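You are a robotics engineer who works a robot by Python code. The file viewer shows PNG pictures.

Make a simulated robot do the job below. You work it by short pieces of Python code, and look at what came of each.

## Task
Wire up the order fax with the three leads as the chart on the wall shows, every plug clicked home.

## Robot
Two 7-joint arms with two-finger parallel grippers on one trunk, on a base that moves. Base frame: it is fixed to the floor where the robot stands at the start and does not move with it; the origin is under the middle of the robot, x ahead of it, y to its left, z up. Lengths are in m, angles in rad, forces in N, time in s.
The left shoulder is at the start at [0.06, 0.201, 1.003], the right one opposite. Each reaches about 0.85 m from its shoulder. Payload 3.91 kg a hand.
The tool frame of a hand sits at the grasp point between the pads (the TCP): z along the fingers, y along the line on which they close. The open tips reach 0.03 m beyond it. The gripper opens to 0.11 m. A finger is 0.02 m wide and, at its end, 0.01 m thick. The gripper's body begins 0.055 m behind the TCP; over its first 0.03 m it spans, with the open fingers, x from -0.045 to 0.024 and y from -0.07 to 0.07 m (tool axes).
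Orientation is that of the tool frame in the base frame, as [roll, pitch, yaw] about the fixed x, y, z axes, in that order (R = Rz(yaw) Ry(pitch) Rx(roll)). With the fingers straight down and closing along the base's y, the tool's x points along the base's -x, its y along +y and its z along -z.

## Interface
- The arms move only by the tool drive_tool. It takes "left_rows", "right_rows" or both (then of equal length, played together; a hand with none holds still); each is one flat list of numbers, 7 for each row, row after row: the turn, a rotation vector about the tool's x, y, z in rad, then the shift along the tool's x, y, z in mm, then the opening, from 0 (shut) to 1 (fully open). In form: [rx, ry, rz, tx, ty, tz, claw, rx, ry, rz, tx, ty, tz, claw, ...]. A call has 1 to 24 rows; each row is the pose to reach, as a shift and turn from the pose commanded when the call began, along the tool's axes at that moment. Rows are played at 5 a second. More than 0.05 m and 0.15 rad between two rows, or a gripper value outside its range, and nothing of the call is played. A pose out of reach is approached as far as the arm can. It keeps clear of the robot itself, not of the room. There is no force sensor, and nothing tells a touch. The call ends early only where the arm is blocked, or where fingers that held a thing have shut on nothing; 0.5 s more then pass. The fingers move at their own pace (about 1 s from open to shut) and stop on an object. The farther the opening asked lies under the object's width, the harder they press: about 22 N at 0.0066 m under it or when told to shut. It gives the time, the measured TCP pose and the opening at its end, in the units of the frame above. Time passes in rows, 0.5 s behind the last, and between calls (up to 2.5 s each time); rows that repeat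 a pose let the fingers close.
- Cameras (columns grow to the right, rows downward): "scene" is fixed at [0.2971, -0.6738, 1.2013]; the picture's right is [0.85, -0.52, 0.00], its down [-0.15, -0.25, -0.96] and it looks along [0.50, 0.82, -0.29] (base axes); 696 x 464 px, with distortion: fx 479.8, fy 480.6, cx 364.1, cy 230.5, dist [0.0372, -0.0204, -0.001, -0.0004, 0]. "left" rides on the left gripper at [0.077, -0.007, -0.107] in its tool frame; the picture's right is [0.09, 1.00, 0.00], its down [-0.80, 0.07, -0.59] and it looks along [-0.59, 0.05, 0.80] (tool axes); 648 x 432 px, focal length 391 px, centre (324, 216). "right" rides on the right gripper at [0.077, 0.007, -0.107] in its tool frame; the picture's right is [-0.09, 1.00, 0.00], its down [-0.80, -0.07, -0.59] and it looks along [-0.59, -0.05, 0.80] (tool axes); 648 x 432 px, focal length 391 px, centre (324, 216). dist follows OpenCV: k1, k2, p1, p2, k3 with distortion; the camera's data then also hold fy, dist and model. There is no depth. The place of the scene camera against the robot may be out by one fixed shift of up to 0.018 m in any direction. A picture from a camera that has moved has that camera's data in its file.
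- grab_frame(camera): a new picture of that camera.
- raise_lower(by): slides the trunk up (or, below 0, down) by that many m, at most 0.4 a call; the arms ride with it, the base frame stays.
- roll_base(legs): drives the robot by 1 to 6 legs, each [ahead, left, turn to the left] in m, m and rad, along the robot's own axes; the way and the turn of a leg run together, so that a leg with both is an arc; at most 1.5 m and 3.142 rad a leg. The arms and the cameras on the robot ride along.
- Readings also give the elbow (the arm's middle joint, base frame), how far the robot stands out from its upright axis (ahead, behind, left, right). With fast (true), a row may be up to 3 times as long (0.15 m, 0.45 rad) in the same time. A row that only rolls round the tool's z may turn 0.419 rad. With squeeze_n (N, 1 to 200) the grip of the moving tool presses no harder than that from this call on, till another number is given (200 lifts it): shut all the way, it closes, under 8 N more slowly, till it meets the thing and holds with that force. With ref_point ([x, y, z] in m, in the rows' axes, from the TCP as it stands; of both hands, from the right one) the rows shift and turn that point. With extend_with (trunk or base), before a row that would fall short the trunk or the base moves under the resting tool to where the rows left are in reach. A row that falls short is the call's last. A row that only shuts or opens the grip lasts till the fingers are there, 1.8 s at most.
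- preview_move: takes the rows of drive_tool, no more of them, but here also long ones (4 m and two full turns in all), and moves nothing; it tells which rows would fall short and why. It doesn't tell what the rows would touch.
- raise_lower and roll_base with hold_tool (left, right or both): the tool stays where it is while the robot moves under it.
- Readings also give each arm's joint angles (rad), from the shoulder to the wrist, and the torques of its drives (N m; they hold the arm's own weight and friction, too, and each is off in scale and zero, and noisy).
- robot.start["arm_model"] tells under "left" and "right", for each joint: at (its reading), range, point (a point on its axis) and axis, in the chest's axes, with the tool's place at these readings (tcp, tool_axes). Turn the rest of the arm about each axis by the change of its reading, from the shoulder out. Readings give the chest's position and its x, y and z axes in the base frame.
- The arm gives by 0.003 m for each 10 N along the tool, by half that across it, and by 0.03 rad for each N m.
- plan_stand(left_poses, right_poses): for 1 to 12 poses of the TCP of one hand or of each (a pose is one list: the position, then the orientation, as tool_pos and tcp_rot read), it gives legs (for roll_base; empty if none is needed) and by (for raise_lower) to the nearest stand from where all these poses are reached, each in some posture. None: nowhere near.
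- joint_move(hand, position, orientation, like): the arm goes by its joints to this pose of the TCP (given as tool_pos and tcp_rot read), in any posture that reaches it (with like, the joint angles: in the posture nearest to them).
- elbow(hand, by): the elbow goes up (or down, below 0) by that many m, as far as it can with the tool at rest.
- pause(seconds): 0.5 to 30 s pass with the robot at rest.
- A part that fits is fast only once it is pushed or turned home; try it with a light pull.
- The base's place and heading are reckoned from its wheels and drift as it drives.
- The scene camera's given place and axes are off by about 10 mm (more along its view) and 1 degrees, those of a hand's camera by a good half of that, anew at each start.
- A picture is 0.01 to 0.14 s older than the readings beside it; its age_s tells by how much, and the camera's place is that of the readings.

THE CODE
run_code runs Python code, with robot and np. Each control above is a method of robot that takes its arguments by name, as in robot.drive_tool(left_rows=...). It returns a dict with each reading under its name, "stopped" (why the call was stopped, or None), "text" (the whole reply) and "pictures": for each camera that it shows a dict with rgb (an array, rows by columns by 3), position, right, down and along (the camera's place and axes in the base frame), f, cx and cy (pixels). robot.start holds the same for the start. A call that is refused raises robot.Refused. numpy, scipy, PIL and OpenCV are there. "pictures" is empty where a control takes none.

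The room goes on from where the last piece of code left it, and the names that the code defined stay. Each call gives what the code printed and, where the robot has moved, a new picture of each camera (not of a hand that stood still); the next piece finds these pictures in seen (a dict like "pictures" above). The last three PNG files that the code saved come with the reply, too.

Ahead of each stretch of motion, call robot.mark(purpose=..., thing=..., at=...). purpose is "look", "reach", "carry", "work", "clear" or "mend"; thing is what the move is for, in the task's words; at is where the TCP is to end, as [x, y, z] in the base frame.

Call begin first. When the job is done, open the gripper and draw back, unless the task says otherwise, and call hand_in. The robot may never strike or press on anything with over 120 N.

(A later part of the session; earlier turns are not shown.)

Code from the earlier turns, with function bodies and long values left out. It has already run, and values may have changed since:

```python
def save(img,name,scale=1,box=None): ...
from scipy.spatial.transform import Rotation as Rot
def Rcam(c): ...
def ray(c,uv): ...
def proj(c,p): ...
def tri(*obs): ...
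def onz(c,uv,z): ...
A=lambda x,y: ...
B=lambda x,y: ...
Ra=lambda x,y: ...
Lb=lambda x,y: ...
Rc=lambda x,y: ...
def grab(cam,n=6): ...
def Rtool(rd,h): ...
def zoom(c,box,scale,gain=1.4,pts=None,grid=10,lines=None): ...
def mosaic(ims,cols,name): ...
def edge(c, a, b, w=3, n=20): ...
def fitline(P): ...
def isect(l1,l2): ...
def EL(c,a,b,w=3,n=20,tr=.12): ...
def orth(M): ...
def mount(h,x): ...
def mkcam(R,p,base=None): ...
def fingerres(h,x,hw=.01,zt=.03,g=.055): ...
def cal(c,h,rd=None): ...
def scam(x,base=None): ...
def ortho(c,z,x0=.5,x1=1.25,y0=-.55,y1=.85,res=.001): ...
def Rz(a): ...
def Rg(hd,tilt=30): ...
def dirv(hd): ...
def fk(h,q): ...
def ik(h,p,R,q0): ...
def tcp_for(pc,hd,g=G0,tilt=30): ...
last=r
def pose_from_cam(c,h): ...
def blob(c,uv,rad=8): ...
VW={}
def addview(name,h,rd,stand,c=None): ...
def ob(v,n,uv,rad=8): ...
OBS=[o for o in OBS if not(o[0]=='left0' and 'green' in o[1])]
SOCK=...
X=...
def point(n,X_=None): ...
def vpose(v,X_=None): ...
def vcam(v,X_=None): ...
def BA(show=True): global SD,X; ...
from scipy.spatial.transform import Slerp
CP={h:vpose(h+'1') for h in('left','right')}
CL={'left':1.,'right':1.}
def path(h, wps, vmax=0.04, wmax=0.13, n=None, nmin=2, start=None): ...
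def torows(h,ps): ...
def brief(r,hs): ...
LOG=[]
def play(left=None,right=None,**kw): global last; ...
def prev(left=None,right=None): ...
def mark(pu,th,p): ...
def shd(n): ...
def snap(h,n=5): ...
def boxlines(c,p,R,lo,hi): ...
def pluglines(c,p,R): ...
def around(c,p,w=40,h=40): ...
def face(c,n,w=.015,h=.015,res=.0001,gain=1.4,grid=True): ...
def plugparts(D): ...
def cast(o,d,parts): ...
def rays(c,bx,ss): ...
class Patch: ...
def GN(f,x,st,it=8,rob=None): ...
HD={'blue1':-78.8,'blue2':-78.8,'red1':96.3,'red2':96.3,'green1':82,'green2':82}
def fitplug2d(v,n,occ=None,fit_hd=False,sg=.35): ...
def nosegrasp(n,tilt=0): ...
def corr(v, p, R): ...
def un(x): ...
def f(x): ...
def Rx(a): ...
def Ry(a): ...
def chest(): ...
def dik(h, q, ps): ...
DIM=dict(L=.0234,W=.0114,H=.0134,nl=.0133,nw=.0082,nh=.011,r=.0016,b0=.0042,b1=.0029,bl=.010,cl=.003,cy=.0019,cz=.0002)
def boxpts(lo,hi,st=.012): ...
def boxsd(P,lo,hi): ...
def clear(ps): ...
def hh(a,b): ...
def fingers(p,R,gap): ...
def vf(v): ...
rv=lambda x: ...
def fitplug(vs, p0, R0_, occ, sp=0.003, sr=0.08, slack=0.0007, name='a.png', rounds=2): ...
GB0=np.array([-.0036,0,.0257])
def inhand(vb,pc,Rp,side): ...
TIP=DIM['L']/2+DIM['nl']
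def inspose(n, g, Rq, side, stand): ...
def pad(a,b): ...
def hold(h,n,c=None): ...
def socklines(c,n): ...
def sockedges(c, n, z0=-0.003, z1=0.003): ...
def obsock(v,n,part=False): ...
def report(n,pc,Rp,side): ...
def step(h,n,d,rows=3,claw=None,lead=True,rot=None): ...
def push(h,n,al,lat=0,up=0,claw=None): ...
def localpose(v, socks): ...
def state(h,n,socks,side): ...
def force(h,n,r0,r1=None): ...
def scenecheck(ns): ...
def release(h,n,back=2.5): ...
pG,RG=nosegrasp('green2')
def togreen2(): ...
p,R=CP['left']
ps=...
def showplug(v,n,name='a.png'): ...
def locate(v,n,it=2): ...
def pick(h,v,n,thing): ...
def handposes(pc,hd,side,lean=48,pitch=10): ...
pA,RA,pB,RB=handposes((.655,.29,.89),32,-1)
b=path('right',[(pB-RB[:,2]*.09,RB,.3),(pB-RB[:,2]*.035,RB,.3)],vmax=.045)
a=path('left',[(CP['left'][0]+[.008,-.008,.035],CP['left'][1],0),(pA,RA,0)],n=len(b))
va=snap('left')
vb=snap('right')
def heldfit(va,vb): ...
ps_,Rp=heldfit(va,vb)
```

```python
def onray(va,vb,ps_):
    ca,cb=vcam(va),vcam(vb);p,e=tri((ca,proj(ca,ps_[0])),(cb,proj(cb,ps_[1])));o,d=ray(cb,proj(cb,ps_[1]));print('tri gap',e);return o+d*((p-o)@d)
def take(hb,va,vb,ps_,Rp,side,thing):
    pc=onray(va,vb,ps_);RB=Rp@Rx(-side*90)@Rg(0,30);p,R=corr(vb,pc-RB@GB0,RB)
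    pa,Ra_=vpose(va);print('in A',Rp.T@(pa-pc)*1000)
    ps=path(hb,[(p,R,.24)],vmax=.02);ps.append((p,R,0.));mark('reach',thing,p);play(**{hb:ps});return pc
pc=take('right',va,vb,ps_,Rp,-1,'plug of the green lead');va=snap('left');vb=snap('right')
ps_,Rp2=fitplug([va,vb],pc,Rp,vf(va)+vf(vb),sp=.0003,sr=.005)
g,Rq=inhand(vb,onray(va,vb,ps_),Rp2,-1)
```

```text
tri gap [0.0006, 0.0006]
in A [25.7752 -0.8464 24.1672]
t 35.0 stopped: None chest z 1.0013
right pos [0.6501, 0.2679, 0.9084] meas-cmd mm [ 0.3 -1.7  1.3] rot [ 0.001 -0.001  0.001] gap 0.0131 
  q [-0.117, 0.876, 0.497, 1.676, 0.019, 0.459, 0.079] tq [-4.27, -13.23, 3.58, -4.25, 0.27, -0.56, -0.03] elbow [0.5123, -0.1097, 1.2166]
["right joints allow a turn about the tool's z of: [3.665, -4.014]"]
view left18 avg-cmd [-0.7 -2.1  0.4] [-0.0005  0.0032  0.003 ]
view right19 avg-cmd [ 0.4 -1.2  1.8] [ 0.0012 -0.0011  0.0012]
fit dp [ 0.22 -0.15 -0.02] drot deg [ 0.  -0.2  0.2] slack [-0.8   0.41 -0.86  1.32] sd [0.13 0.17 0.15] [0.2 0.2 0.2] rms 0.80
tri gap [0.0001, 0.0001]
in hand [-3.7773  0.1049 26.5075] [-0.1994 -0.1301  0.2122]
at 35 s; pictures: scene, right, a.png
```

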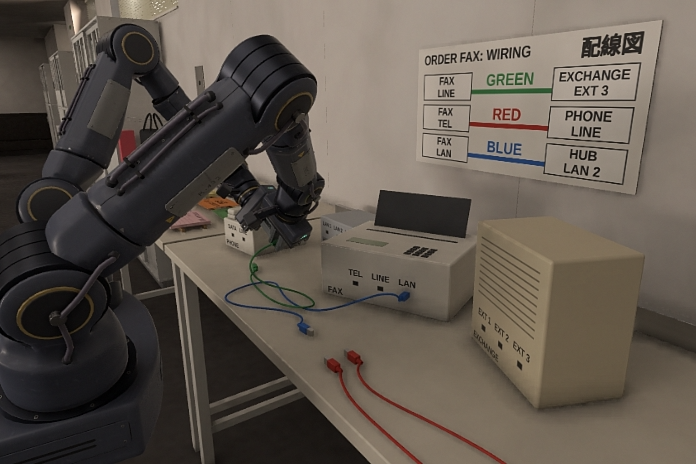

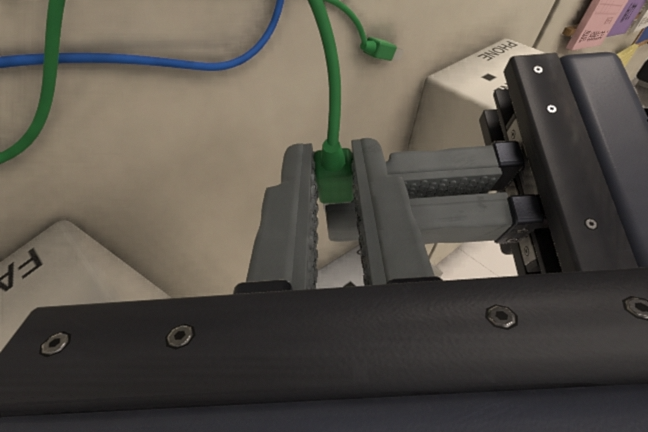

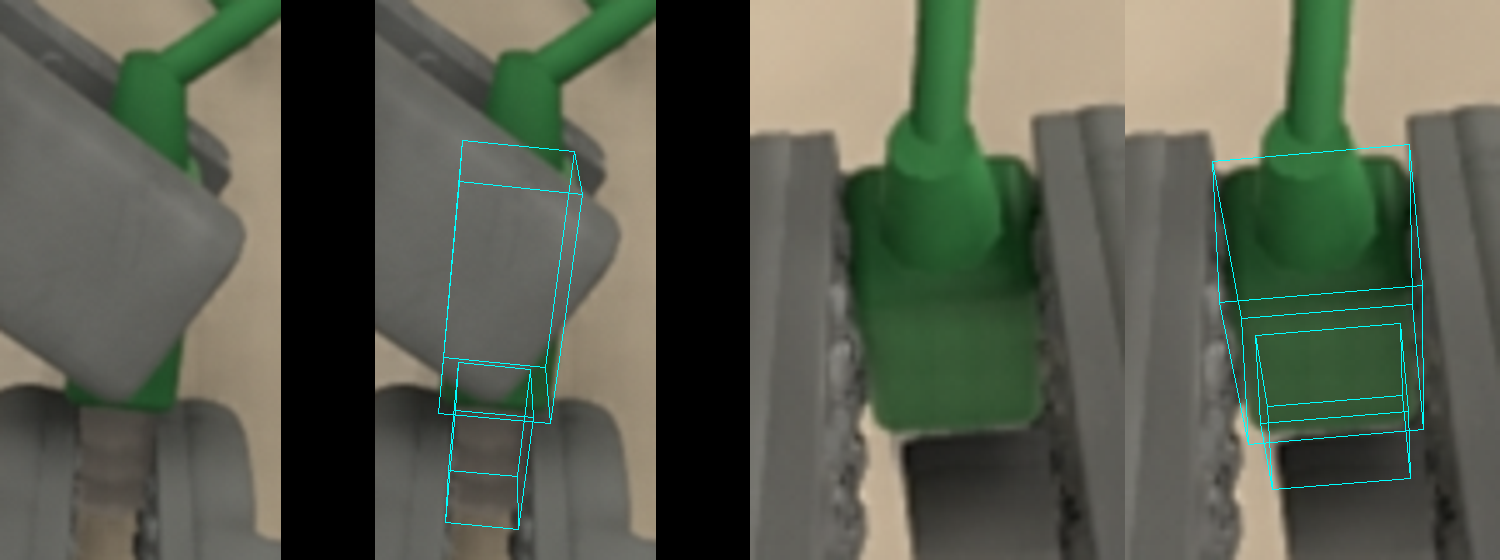

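```python
def gin(side): return Rg(0,30).T@Rx(side*90)
Rq=gin(-1);n='LINE';pI,RI=inspose(n,g,Rq,-1,.004);d=dirv(shd(n))
mark('carry','plug of the green lead to FAX LINE',pI)
r=play(left=hold('left',1,.25));assert r['left_finger_gap']>.02
pa,Ra_=CP['left'];RBn=handposes((0,0,0),-15,1)[3]
a=path('left',[(pa-Ra_[:,2]*.04+Rp[:,0]*.004,Ra_,.28),(np.array([.63,.37,.97]),RBn,.3)])
pb,Rb=CP['right'];Rm=Slerp([0,1],Rot.from_matrix([Rb,RI]))(.6).as_matrix()
b=hold('right',3)+path('right',[(np.array([.685,.16,.905]),Rm,0),(pI-d*.022+[0,0,.035],RI,0),(pI-d*.012,RI,0),(pI,RI,0)],vmax=.035)
a,b=pad(a,b);print(len(a),clear(a),clear(b),min(hh(x,y) for x,y in zip(a,b)))
print('tip to face',[round(float((point(n)-(w[0]+w[1]@g+(w[1]@Rq)[:,0]*TIP))@d),3) for w in b]);prev(left=a,right=b)
r=play(left=a,right=b);vb=snap('right')
def align(v,n,side,socks,pr=.0005):
    global g
    for k in socks: obsock(v,k)
    BA(['zs',SOCK[n][0],'v'+v,'sp']);pb,Rb=vpose(v)
    ps_,Rp=fitplug([v],pb+Rb@g,Rb@Rq,vf(v),sp=[.00003,pr,pr],sr=[.003,.003,.003],slack=.00002,name=None);g=Rb.T@(ps_[0]-pb);print('g',g*1000)
    report(n,pb+Rb@g,Rb@Rq,side);c=vcam(v);bx=around(c,pb+Rb@g+(Rb@Rq)[:,0]*.012,35,42)
    mosaic([zoom(c,bx,10,2.0),zoom(c,bx,10,2.0,lines=socklines(c,n)+pluglines(c,pb+Rb@g,Rb@Rq))],2,'b.png')
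```

```text
t 35.8 stopped: None chest z 1.0013
left pos [0.6663, 0.3183, 0.9042] meas-cmd mm [-0.9 -2.1  1.2] rot [0.007 0.002 0.002] gap 0.0272 
  q [-0.094, 0.487, -0.468, 1.941, 1.033, 0.878, -0.466] tq [-4.52, -10.39, 1.03, -4.19, 0.48, 0.54, 0.13] elbow [0.4158, 0.4283, 1.2865]
["left joints allow a turn about the tool's z of: [4.189, -3.665]"]
14 {} {'table': 0.091, 'fax': 0.037} 0.043
tip to face [0.004, 0.004, 0.004, 0.007, 0.013, 0.019, 0.023, 0.027, 0.03, 0.031, 0.031, 0.023, 0.017, 0.004]
every row is in reach
t 39.0 stopped: None chest z 1.0014
left pos [0.6293, 0.3686, 0.9707] meas-cmd mm [-0.7 -1.4  0.7] rot [ 0.003 -0.002 -0.002] gap 0.0342 
  q [-0.086, 0.257, -0.489, 1.888, 0.656, 1.049, -0.766] tq [-3.42, -8.02, 1.49, -5.24, 0.6, 0.4, 0.11] elbow [0.3418, 0.4462, 1.3117]
right pos [0.757, 0.0655, 0.8421] meas-cmd mm [-2.8 -2.9  0.4] rot [ 0.004 -0.003 -0.004] gap 0.0131 
  q [-0.244, 0.775, -0.073, 1.737, -0.457, 0.22, 0.031] tq [-5.06, -13.32, 1.8, -4.26, 0.07, -0.77, -0.05] elbow [0.4845, -0.0938, 1.2486]
["left joints allow a turn about the tool's z of: [2.269, -4.189]", "right joints allow a turn about the tool's z of: [4.363, -3.665]"]
view right20 avg-cmd [-2.4 -2.9 -0.1] [ 0.0043 -0.0024 -0.0043]
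at 39 s; pictures: scene, right, left
```

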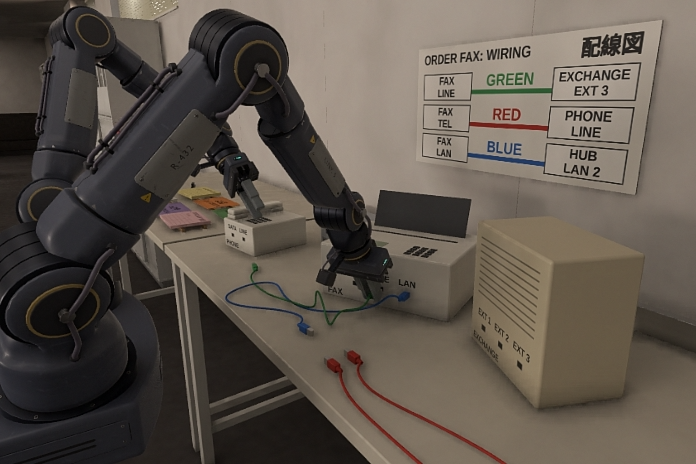

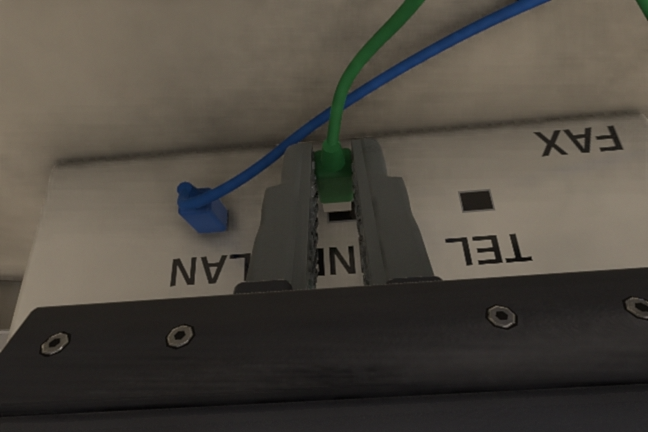

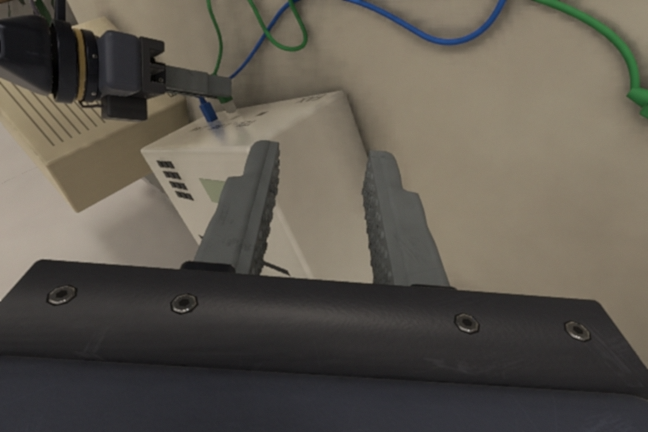

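```python
va=snap('left');obsock(vb,'LINE',True);align(vb,'LINE',-1,['TEL'])
pb,Rb=vpose(vb);c=vcam(va);bx=around(c,pb+Rb@g+(Rb@Rq)[:,0]*.012,30,35)
mosaic([zoom(c,bx,10,1.8),zoom(c,bx,10,1.8,lines=socklines(c,'LINE')+pluglines(c,pb+Rb@g,Rb@Rq))],2,'a.png')
```

```text
view left21 avg-cmd [-0.7 -1.4  0.4] [ 0.004  -0.0021 -0.0021]
right20 LINE off y,z 0.15 -0.36 size 11.95 7.88
right20 TEL off y,z 0.78 -0.19 size 13.3 9.32
sp [0.0597] [0.0001]
zs [0.8207] [0.0003]
fax [0.7991 0.0909 0.5166] [0.0003 0.0003 0.0022]
vright20 [-0.001  -0.0007 -0.0003  0.0008  0.0003 -0.0001] [0.0016 0.0017 0.0017 0.0003 0.0003 0.0003]
chi2 51.23907467872576 98
fit dp [ 0.   -0.02 -0.12] drot deg [ 0.  -0.  -0.1] slack [0. 0.] sd [0.03 0.05 0.07] [0.2 0.1 0.1] rms 0.64
g [-3.7922 -0.0158 26.4893]
tip vs socket (along,left,up) mm [-6.3  -1.78 -0.08] rot deg [ 0.07 -0.25 -0.26]
at 39 s; pictures: b.png, a.png
```

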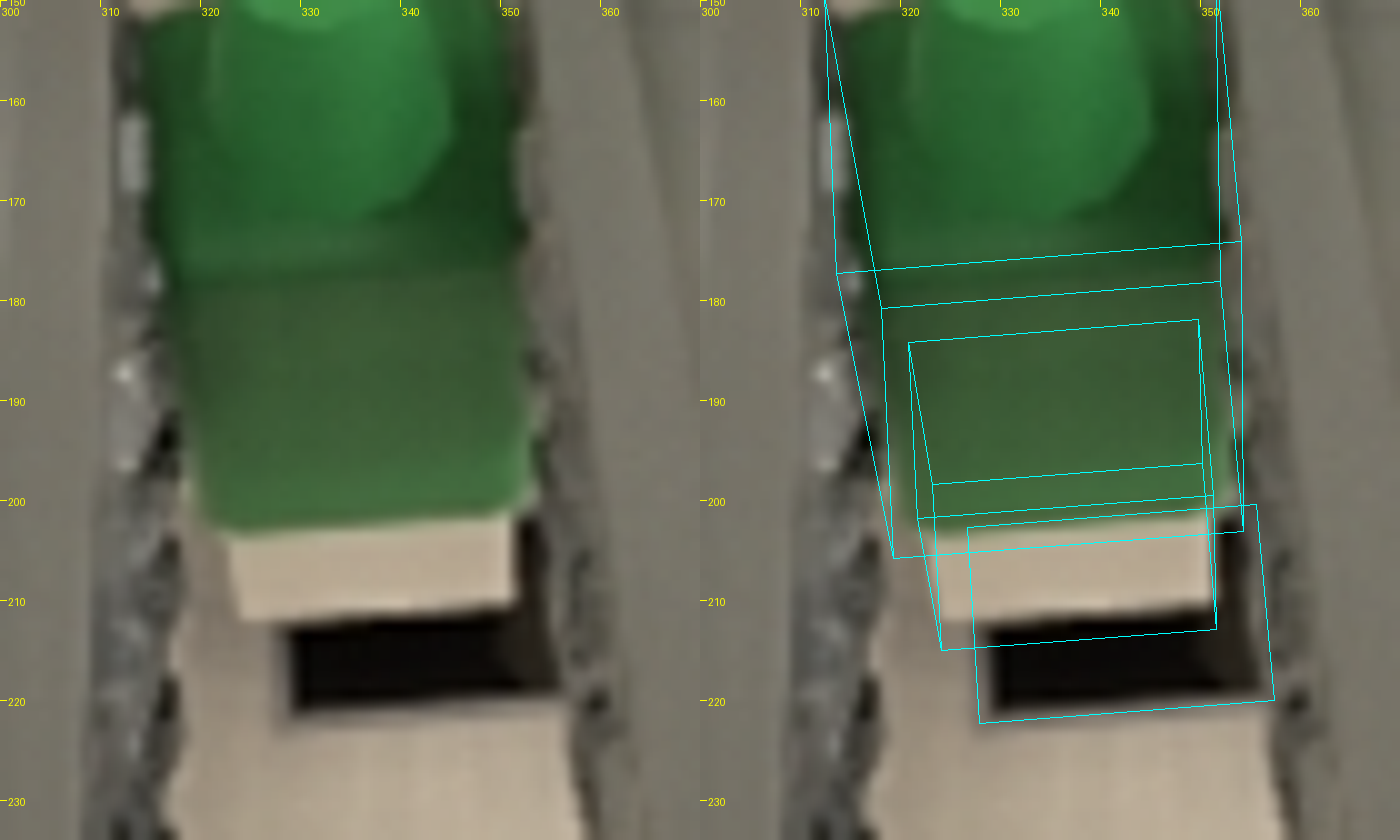

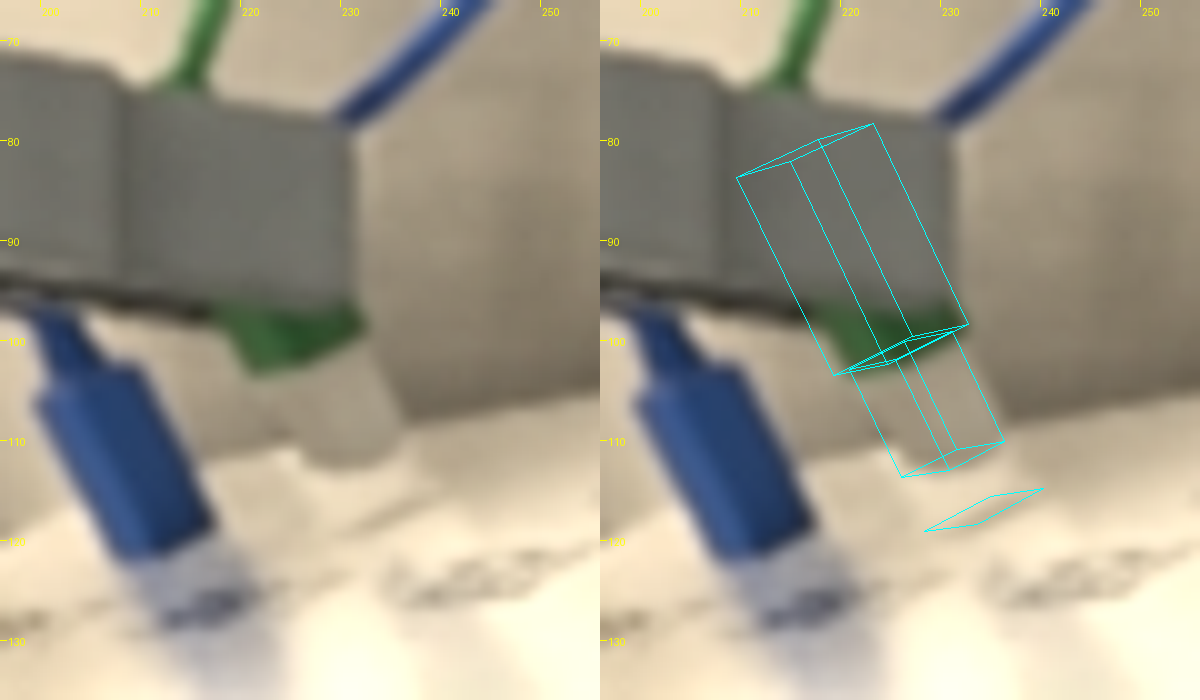

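```python
OBS[:]=[o for o in OBS if not(o[0]==vb and o[1]=='LINE')]
mark('work','plug of the green lead into FAX LINE',inspose('LINE',g,Rq,-1,-.0135)[0])
r=push('right','LINE',[2.2,4.3],1.8,0);vb=state('right','LINE',['TEL'],-1);free=LOG[-1]
```

```text
t 39.7 stopped: None chest z 1.0013
right pos [0.7617, 0.0709, 0.8424] meas-cmd mm [-1.  -1.2  0.7] rot [ 0.004 -0.002 -0.004] gap 0.0131 
  q [-0.253, 0.784, -0.073, 1.723, -0.454, 0.229, 0.037] tq [-4.89, -13.17, 1.9, -4.59, 0.07, -0.66, -0.07] elbow [0.4838, -0.0869, 1.2499]
["right joints allow a turn about the tool's z of: [4.363, -3.665]"]
view right22 avg-cmd [-1.2 -1.4  0.5] [ 0.0043 -0.0023 -0.0031]
right22 adj [-0.0004  0.0001  0.0002 -0.0003 -0.0001 -0.0006] chi2 1.3
tip vs socket (along,left,up) mm [-1.36  0.95  0.06] rot deg [ 0.13 -0.22 -0.16]
actual-cmd in socket frame [-1.99 -0.61 -0.08]
at 40 s; pictures: scene, right, b.png
```

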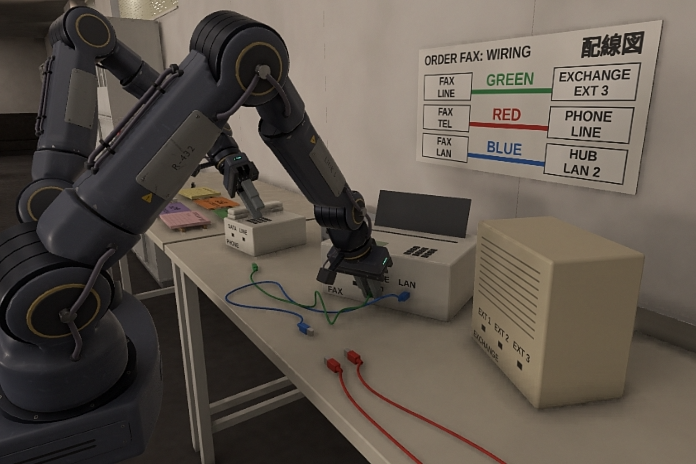

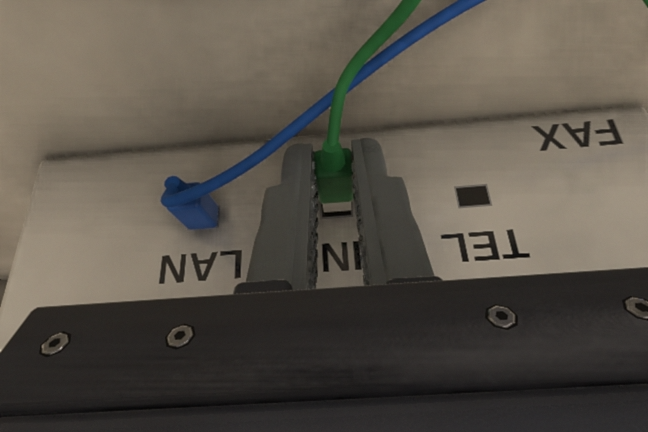

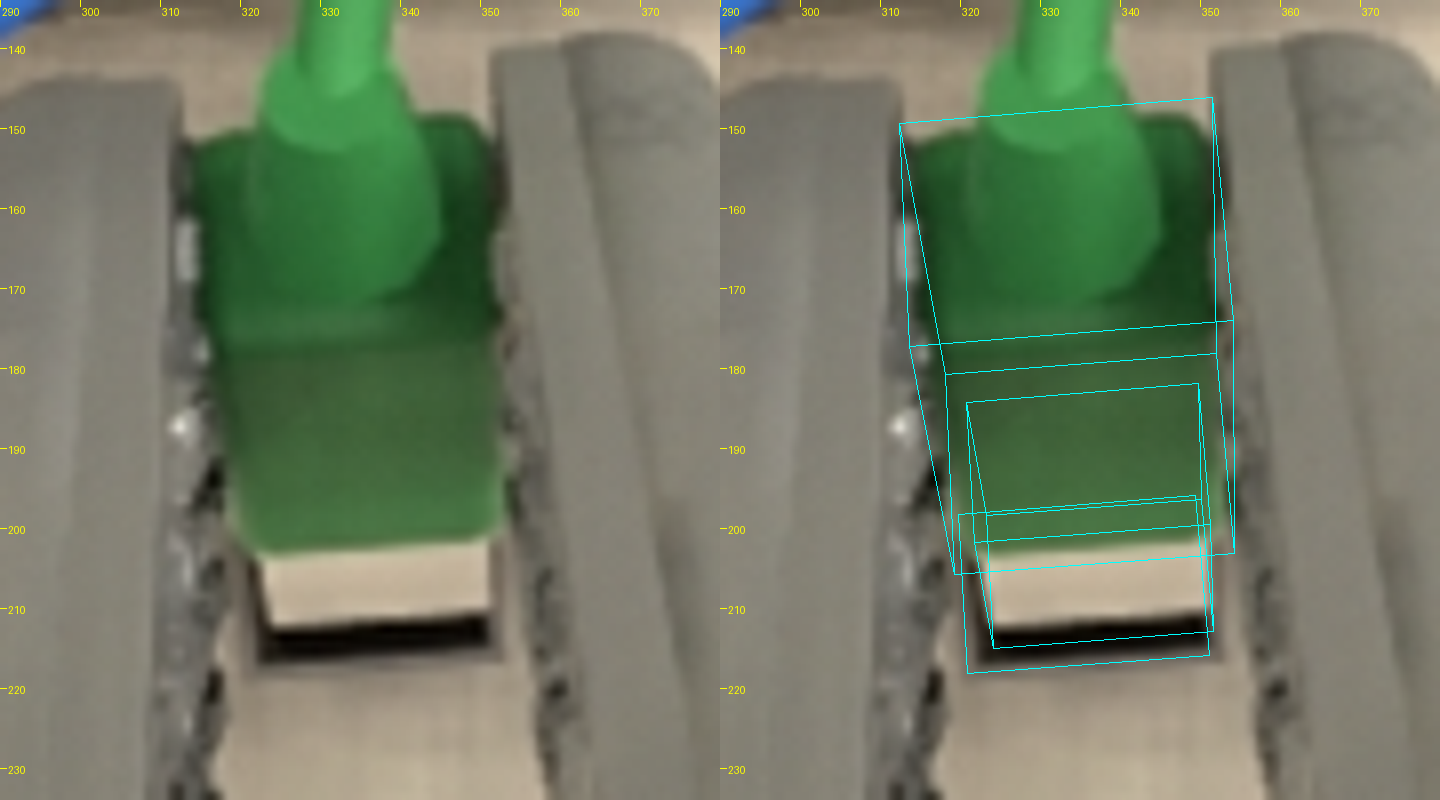

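```python
r=push('right','LINE',[.8,3,7,11,15,18.7],-.45,0);vb=state('right','LINE',['TEL'],-1);force('right','LINE',free)
c=mkcam(Rcam(vcam(va)),vcam(va)['position'],grab('left'));zoom(c,bx,10,1.8).save('a.png')
```

```text
t 41.4 stopped: None chest z 1.0029
right pos [0.7754, 0.0765, 0.8428] meas-cmd mm [-3.8 -4.4  1.1] rot [-0.001  0.007 -0.004] gap 0.0131 
  q [-0.25, 0.819, -0.054, 1.653, -0.447, 0.278, 0.03] tq [-7.29, -14.59, 2.77, -7.22, 0.04, -2.36, 0.01] elbow [0.4925, -0.0848, 1.2384]
["right joints allow a turn about the tool's z of: [4.363, -3.665]"]
view right23 avg-cmd [-4.3 -3.5  0.4] [-0.0001  0.0062 -0.0023]
right23 adj [ 0.0001  0.      0.0001 -0.0001  0.0001  0.0001] chi2 0.1
tip vs socket (along,left,up) mm [13.67  0.34  0.23] rot deg [ 0.18  0.31 -0.12]
actual-cmd in socket frame [-5.47 -0.81  0.48]
force (along,left,up) N [7.6 0.3 0.8]
at 41 s; pictures: scene, right, b.png, a.png
```

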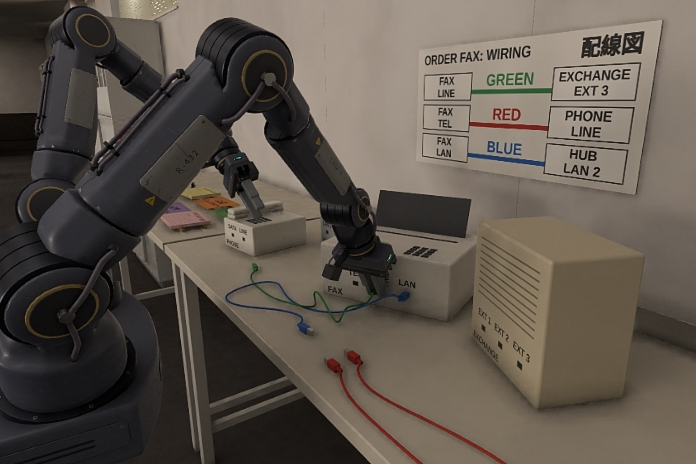

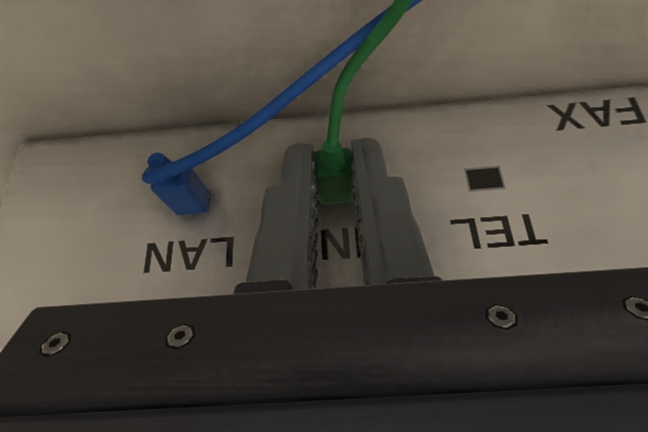

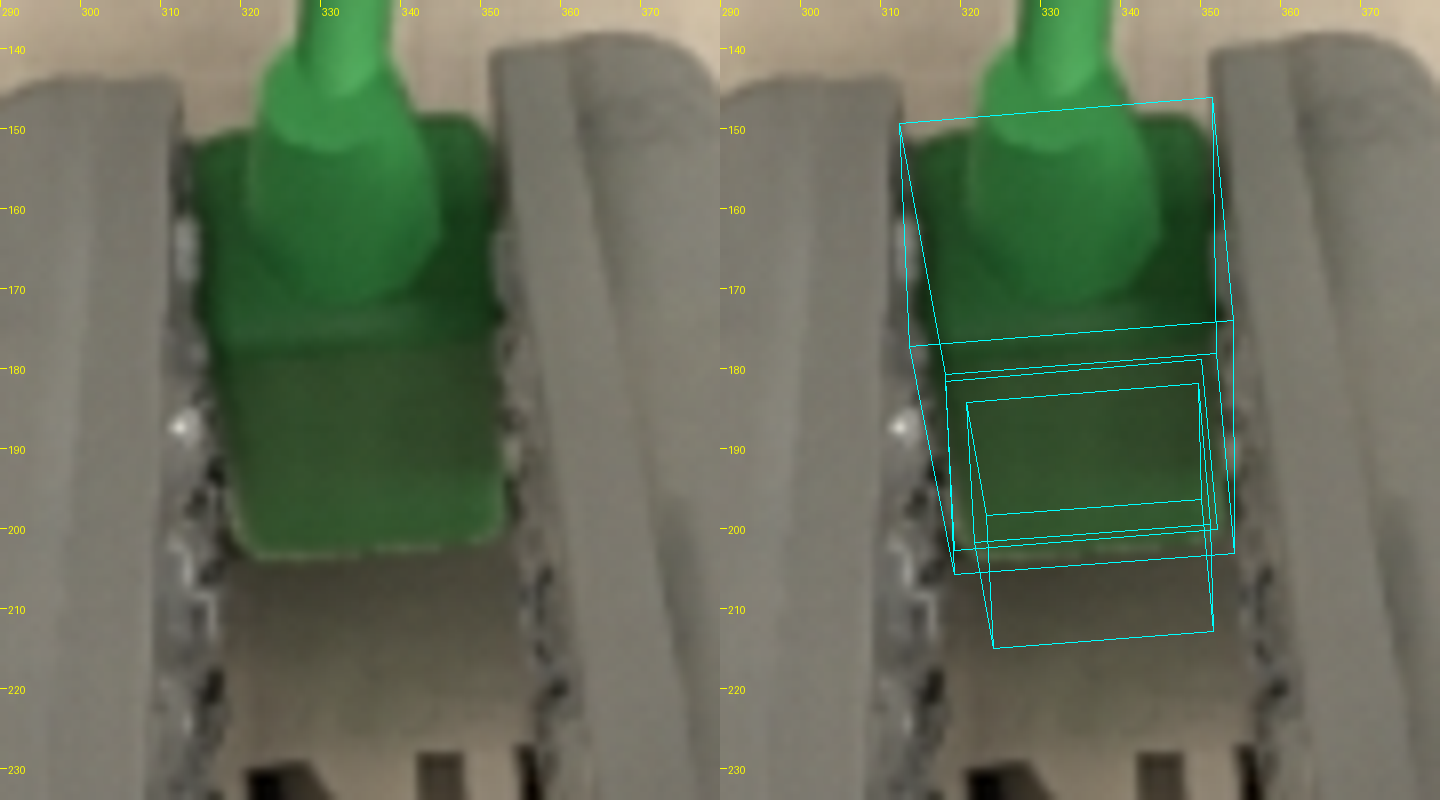

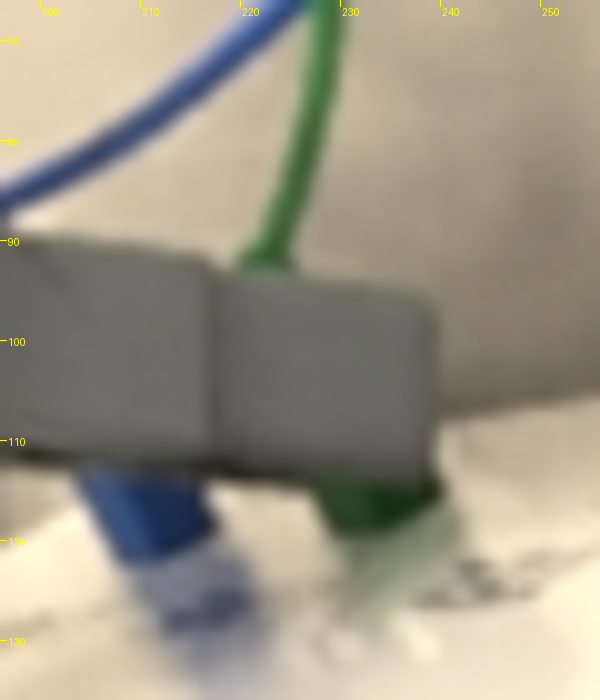

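```python
r=push('right','LINE',[-4,-7.5]);vb=state('right','LINE',['TEL'],-1);force('right','LINE',free)
c=scenecheck(['green1','blue1','red1','red2']);zoom(c,(210,250,420,350),6,1.6).save('b.png')
```

```text
t 42.2 stopped: None chest z 1.0022
right pos [0.7751, 0.0764, 0.8424] meas-cmd mm [ 2.5 -0.8  0.7] rot [ 0.004 -0.005 -0.004] gap 0.0131 
  q [-0.251, 0.81, -0.063, 1.67, -0.449, 0.25, 0.033] tq [-5.47, -14.62, 1.54, -2.83, 0.03, -0.15, -0.04] elbow [0.4922, -0.0835, 1.2423]
["right joints allow a turn about the tool's z of: [4.363, -3.665]"]
view right24 avg-cmd [ 1.9 -0.3  0.9] [ 0.0049 -0.0051 -0.0033]
right24 adj [-0.0002  0.0001  0.0002 -0.0004  0.0001 -0.0004] chi2 1.1
tip vs socket (along,left,up) mm [13.12  0.14  0.67] rot deg [ 0.09 -0.38 -0.17]
actual-cmd in socket frame [ 1.22 -0.95  0.41]
force (along,left,up) N [-5.7  0.9  4. ]
green1 [-0.8 -2.5] 1.1 0.52
blue1 [0.2 0.1] -0.8 0.58
red1 [-0.2 -0.4] 0.2 0.52
red2 [-0.2 -0.3] 0.3 0.5
at 42 s; pictures: scene, b.png
```

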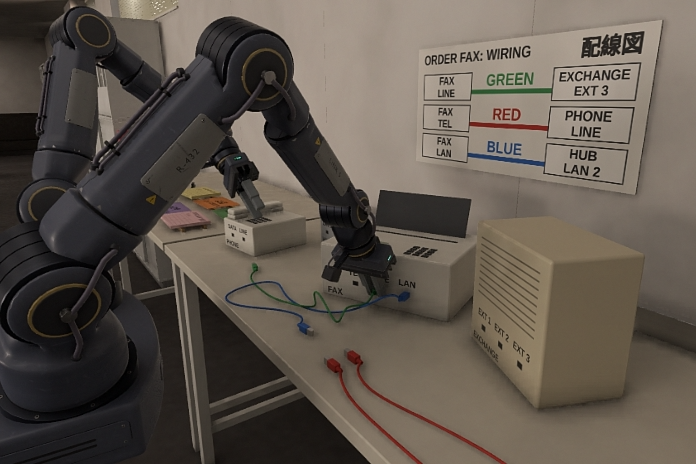

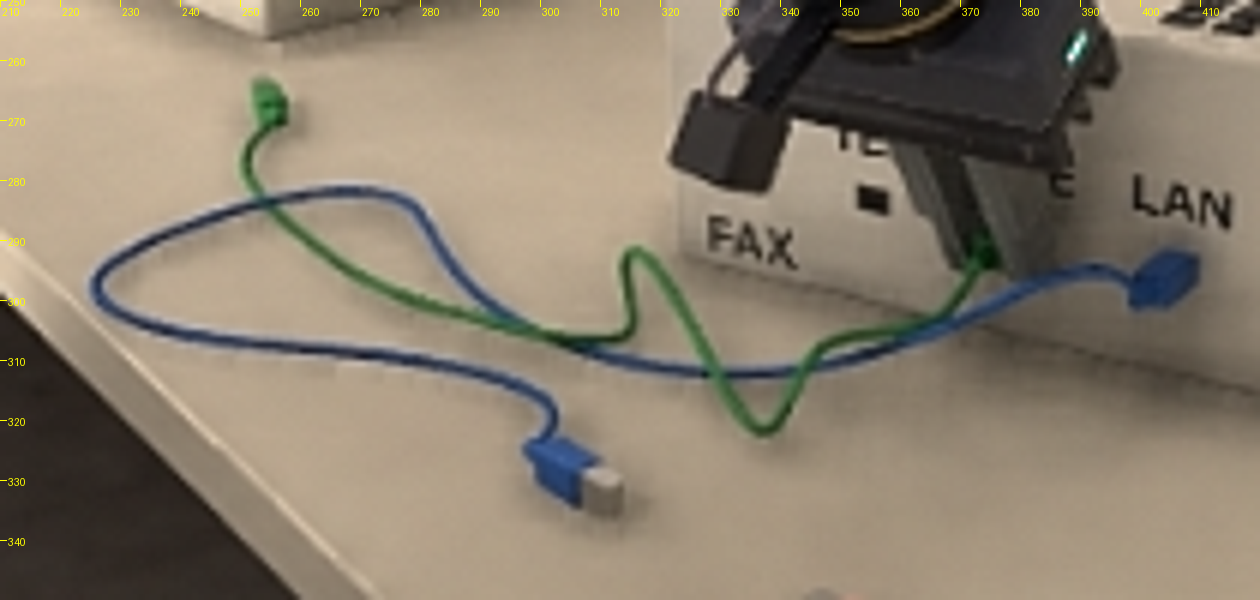

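```python
p,R=CP['right'];mark('clear','plug of the green lead',p-R[:,2]*.05);r=release('right','LINE',2)
pG,RG=nosegrasp('blue1');p,R=CP['right']
ps=path('right',[(p-R[:,2]*.045,R,.26),(np.array([.665,.045,.895]),Rg(-35,12),.26),(pG+[0,0,.018],RG,.26)],wmax=.14);print(len(ps),clear(ps),min(hh(w,CP['left']) for w in ps));prev(right=ps)
mark('reach','second plug of the blue lead',pG);r=play(right=ps);va=snap('right');locate(va,'blue1');showplug(va,'blue1')
```

```text
t 43.2 stopped: None chest z 1.0026
right pos [0.7726, 0.0767, 0.8427] meas-cmd mm [-1.8 -1.5  1. ] rot [-0.004  0.002 -0.004] gap 0.029 
  q [-0.26, 0.813, -0.068, 1.667, -0.45, 0.258, 0.037] tq [-5.1, -13.77, 1.94, -4.64, 0.05, -0.63, -0.05] elbow [0.49, -0.0832, 1.2439]
["right joints allow a turn about the tool's z of: [4.363, -3.665]"]
17 {'fax': 0.036} 0.192
every row is in reach
t 46.9 stopped: None chest z 1.0025
right pos [0.6235, 0.0457, 0.8308] meas-cmd mm [-2.2 -2.2  0.6] rot [-0.003 -0.    -0.007] gap 0.029 
  q [-0.752, 0.798, -0.595, 1.876, 0.12, 0.67, 1.573] tq [-3.99, -10.83, -0.47, -3.84, 0.09, -0.19, -0.07] elbow [0.4297, 0.0109, 1.2794]
["right joints allow a turn about the tool's z of: [2.269, -5.585]"]
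view right25 avg-cmd [-2.5 -1.8  1. ] [-0.0029 -0.0005 -0.006 ]
blue1 moved [-1.5 -1.1  0. ] hd -79.3 rms 0.52
at 47 s; pictures: scene, right, a.png
```

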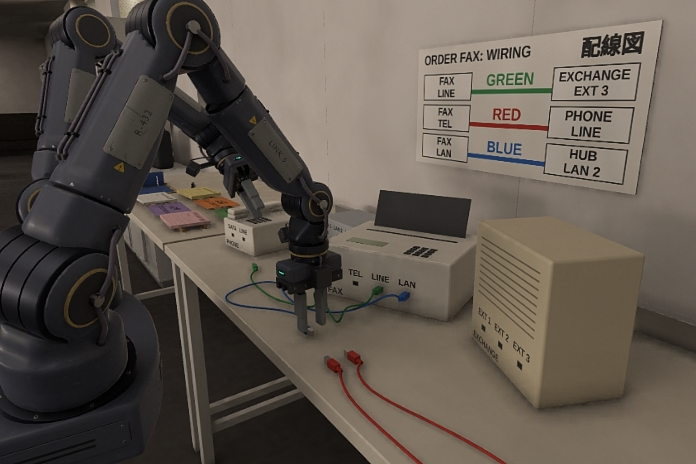

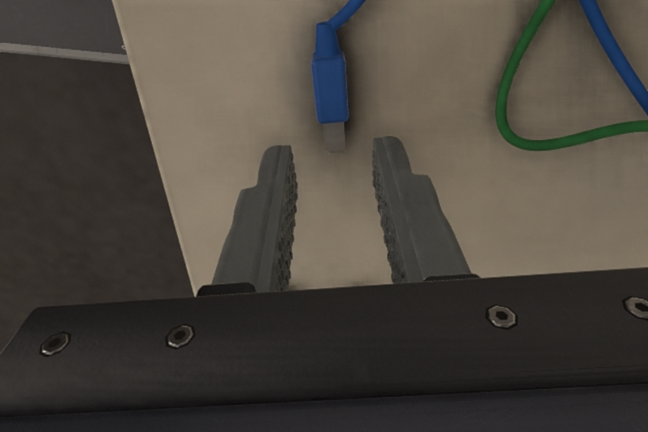

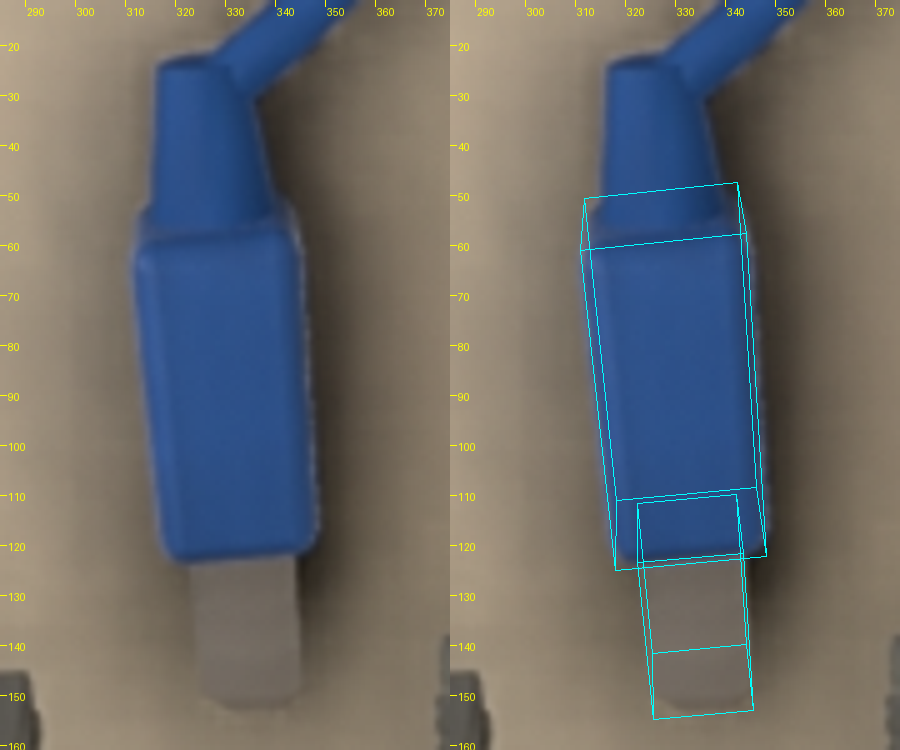

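```python
def corr(v,p,R,k=1.):
    pa,Ra_=vpose(v);pc,Rc2=VW[v]['cmd'];return p+k*(pc-pa),R
def pick(h,v,n,thing,k=.8):
    p,R=nosegrasp(n);p,R=corr(v,p,R,k);ps=path(h,[(p,R,CL[h])],vmax=.015);ps.append((p,R,0.));mark('reach',thing,p);return play(**{h:ps})
r=pick('right',va,'blue1','second plug of the blue lead');va=snap('right');showplug(va,'blue1')
ob('right17','LAN1',(352,265),12);ob('right19','PLINE',(489.5,77),13);ob('right8','PLINE',(608.5,27.5),7);ob('right8','DATA',(620.5,20.5),6);BA(['hub','ph'])
for uv in [(264,271.5),(398,272)]: print('hub edge',onz(vcam('left1'),uv,.7827))
for pc,hd in[((.655,.27,.92),-15),((.66,.28,.94),-10)]:
    pA,RA,pB,RB=handposes(pc,hd,1)
    a=path('right',[(CP['right'][0]+[0,.005,.04],CP['right'][1],0),(pA,RA,0)]);b=path('left',[(pB-RB[:,2]*.035,RB,.3)],n=len(a))
    print(len(b),clear(a),clear(b),min(hh(x,y) for x,y in zip(a,b)),dik('right',last['right_joint angles'],a)[-1].round(2),dik('left',last['left_joint angles'],b)[-1].round(2),pB-RB[:,2]*.035)
```

```text
t 48.8 stopped: None chest z 1.0025
right pos [0.6264, 0.047, 0.8118] meas-cmd mm [ 0.2 -1.3  0.4] rot [-0.006  0.    -0.001] gap 0.0072 
  q [-0.721, 0.843, -0.572, 1.873, 0.136, 0.623, 1.559] tq [-4.53, -11.06, -0.69, -3.72, 0.04, -0.18, -0.02] elbow [0.4434, 0.0168, 1.2719]
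["right joints allow a turn about the tool's z of: [2.269, -5.585]"]
view right26 avg-cmd [-0.9 -0.2 -0.3] [-0.0049 -0.0001 -0.0009]
 res scene0 TEL [-0.6784  0.3727]
 res scene0 LINE [-0.6659  0.2919]
 res scene0 LAN [-1.1922  0.1394]
 res scene0 DATA [-0.9487 -0.1515]
 res scene0 PLINE [-1.2928 -0.0061]
 res scene0 LAN1 [ 3.8542 -0.1688]
 res right1 TEL [0.2372 0.6588]
 res right1 LAN [0.5086 0.3554]
 res right1 LAN2 [-1.0827 -0.7679]
 res left1 PLINE [ 0.159  -0.6598]
 res left1 DATA [-0.2927  0.7734]
 res right1 red2 [ 0.1716 -0.701 ]
 res scene0 red2 [ 1.2179 -0.1822]
 res scene0 red1 [ 1.1202 -0.0937]
 res right17 LAN1 [ 2.3957 -0.8674]
 res right8 PLINE [1.0952 1.7555]
 res right8 DATA [-1.093  -1.3648]
ph [0.6648 0.5852 0.2053] [0.0006 0.0007 0.0053]
hub [ 0.8922  0.4642 -0.2851] [0.0009 0.0009 0.0171]
chi2 1648.0913019209656 96
hub edge [0.9107 0.3708 0.7827]
hub edge [0.8926 0.567  0.7827]
13 {'table': 0.097, 'fax': 0.056} {} 0.061 [-0.17  0.78  0.31  1.67  0.46  0.49  0.31] [-0.18  0.31 -0.43  1.94  0.72  0.91 -0.7 ] [0.6383 0.3096 0.963 ]
14 {'table': 0.096, 'fax': 0.061} {} 0.061 [-0.24  0.79  0.25  1.56  0.48  0.64  0.29] [-0.21  0.24 -0.44  1.94  0.69  0.89 -0.59] [0.6399 0.318  0.983 ]
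at 49 s; pictures: scene, right, a.png
```

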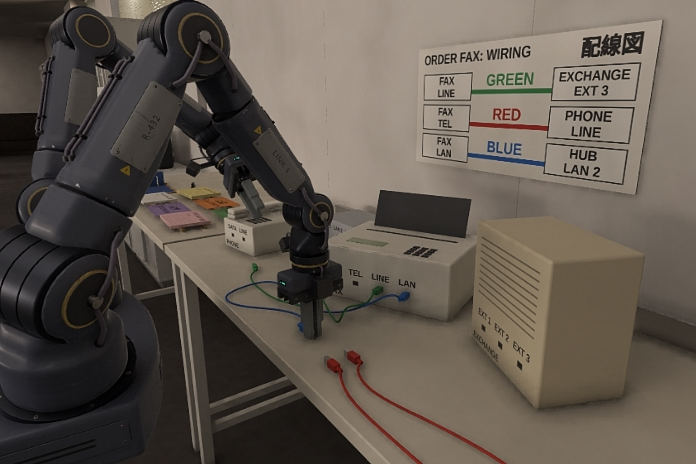

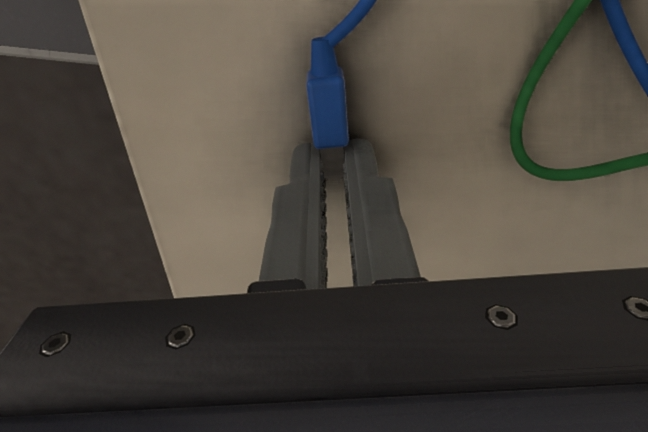

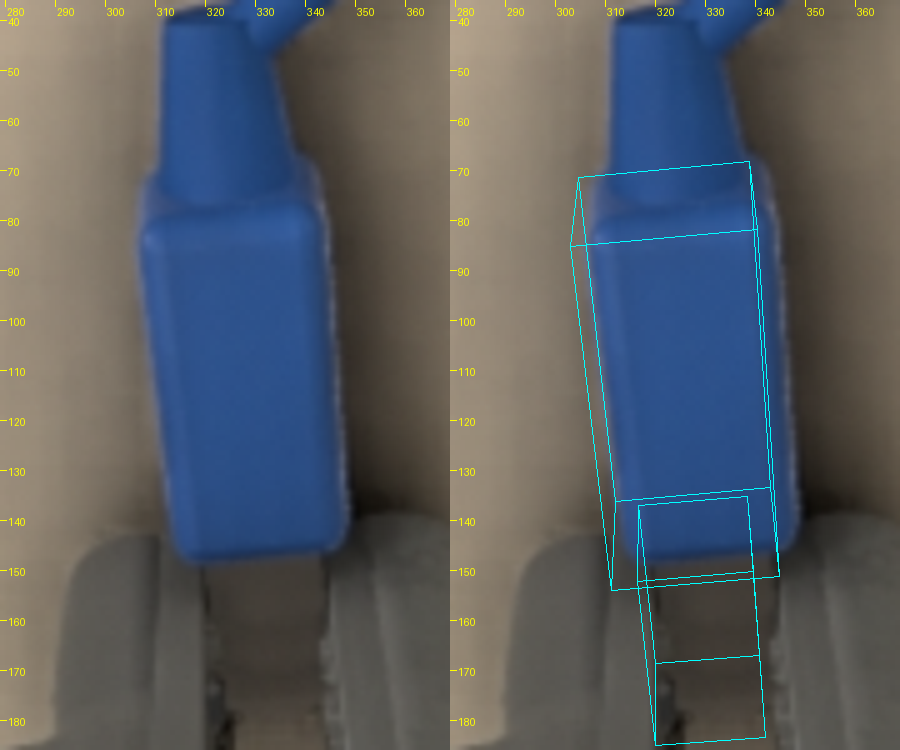

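```python
OBS[:]=[o for o in OBS if o[0] not in('right17','right8')]
ob('right17','LAN2',(352,265),12);ob('right17','LAN1',(383.5,245),7);BA(['hub','ph','fax','sp','zs'])
mosaic([zoom(vcam('right17'),(280,205,410,295),5.5,pts=[proj(vcam('right17'),point(n)) for n in('LAN1','LAN2','LAN3')]),zoom(vcam('right8'),(570,0,648,55),9,pts=[proj(vcam('right8'),point(n)) for n in('PLINE','DATA')])],2,'a.png')
```

```text
sp [0.0597] [0.0001]
zs [0.8207] [0.0003]
fax [0.7993 0.0911 0.5177] [0.0003 0.0003 0.0022]
ph [0.6623 0.5873 0.2376] [0.0006 0.0007 0.0066]
hub [0.8971 0.4733 0.0886] [0.0008 0.0009 0.0095]
chi2 46.77829299689118 94
at 49 s; pictures: a.png
```

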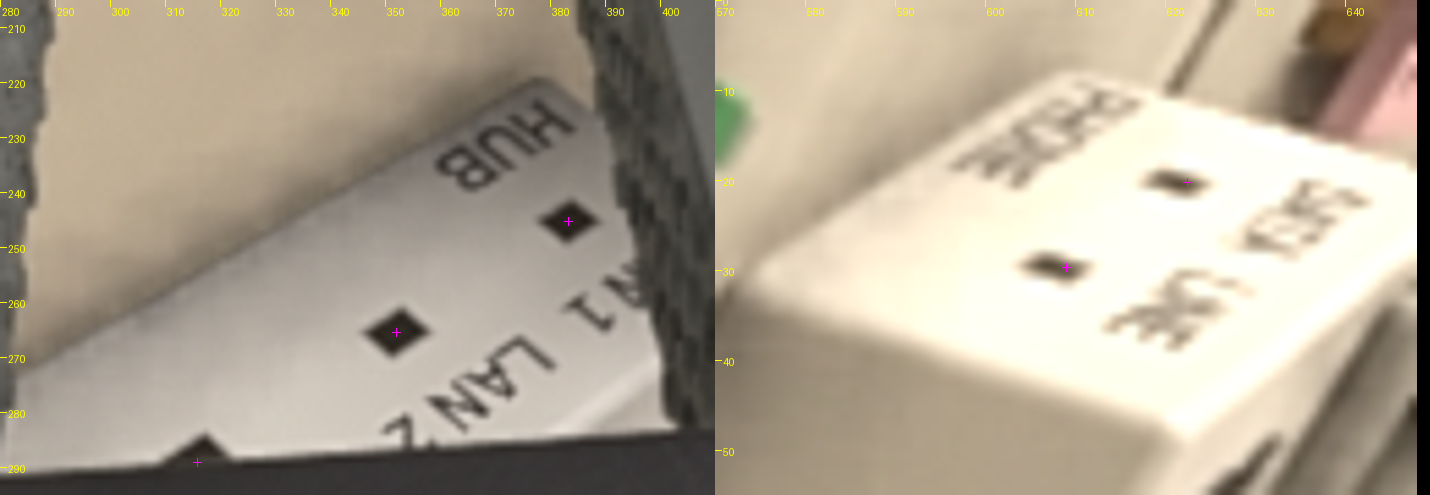

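```python
pA,RA,pB,RB=handposes((.655,.275,.93),-12,1)
a=path('right',[(CP['right'][0]+[0,.005,.04],CP['right'][1],0),(pA,RA,0)]);b=path('left',[(pB-RB[:,2]*.035,RB,.3)],n=len(a))
print(len(b),clear(a),clear(b),min(hh(x,y) for x,y in zip(a,b)));prev(left=b,right=a)
mark('carry','second plug of the blue lead',pA)
r=play(left=b,right=a);va=snap('right');vb=snap('left');ps_,Rp=heldfit(va,vb)
```

```text
14 {'table': 0.096, 'fax': 0.06} {} 0.061
every row is in reach
t 50.0 stopped: stopped in row 5 (right hand): the held thing left the tool; the commanded pose is now the measured one chest z 1.0025
left pos [0.6312, 0.354, 0.971] meas-cmd mm [-5.  40.3 -2. ] rot [ 0.002  0.001 -0.036] gap 0.0342 
  q [-0.113, 0.253, -0.475, 1.909, 0.667, 1.005, -0.728] tq [-3.59, -7.32, 1.43, -5.16, 0.68, 0.25, 0.09] elbow [0.339, 0.4417, 1.3118]
right pos [0.6269, 0.069, 0.8853] meas-cmd mm [ -50.  -181.6  -57.7] rot [-0.596  0.402 -0.826] gap 0.0 
  q [-0.737, 0.614, -0.508, 1.901, 0.112, 0.668, 1.381] tq [-3.82, -8.81, 0.19, -4.84, 0.14, -0.17, -0.07] elbow [0.4, -0.033, 1.3062]
["left joints allow a turn about the tool's z of: [2.269, -4.014]", "right joints allow a turn about the tool's z of: [2.443, -5.411]", 'stopped in row 5 (right hand): the held thing left the tool; the commanded pose is now the measured one']
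view right27 avg-cmd [ 0.1  0.8 -0.1] [ 0.0005 -0.0003  0.0015]
view left28 avg-cmd [-0.4 -0.5 -0.8] [ 0.0003 -0.0009 -0.0003]
Traceback (most recent call last):
  File "code36", line 9, in heldfit
    return fitplug([va,vb],pc,Rp,vf(va)+vf(vb),sr=[.01,.05,.01])
  File "code22", line 16, in fitplug
    ps_,R=un(x);PS=[Patch(c,p,R,DIM,occ,pad=9 if k==0 else 6) for c,p in zip(cs,ps_)]
                    ~~~~~^^^^^^^^^^^^^^^^^^^^^^^^^^^^^^^^^^^^
  File "code16", line 32, in __init__
    F=s.feat(p,R,D);a=F[...,0]+F[...,7];s.m=binary_dilation(a>.5,iterations=pad-1)
  File "code16", line 38, in feat
    oc=s.To<T;lab[oc]=-1;s.occm=oc.reshape(h,s.ss,w,s.ss).mean((1,3))
                                ~~~~~~~~~~^^^^^^^^^^^^^^^
ValueError: cannot reshape array of size 0 into shape (398,2,63,2)
at 50 s; pictures: scene, right, left
```

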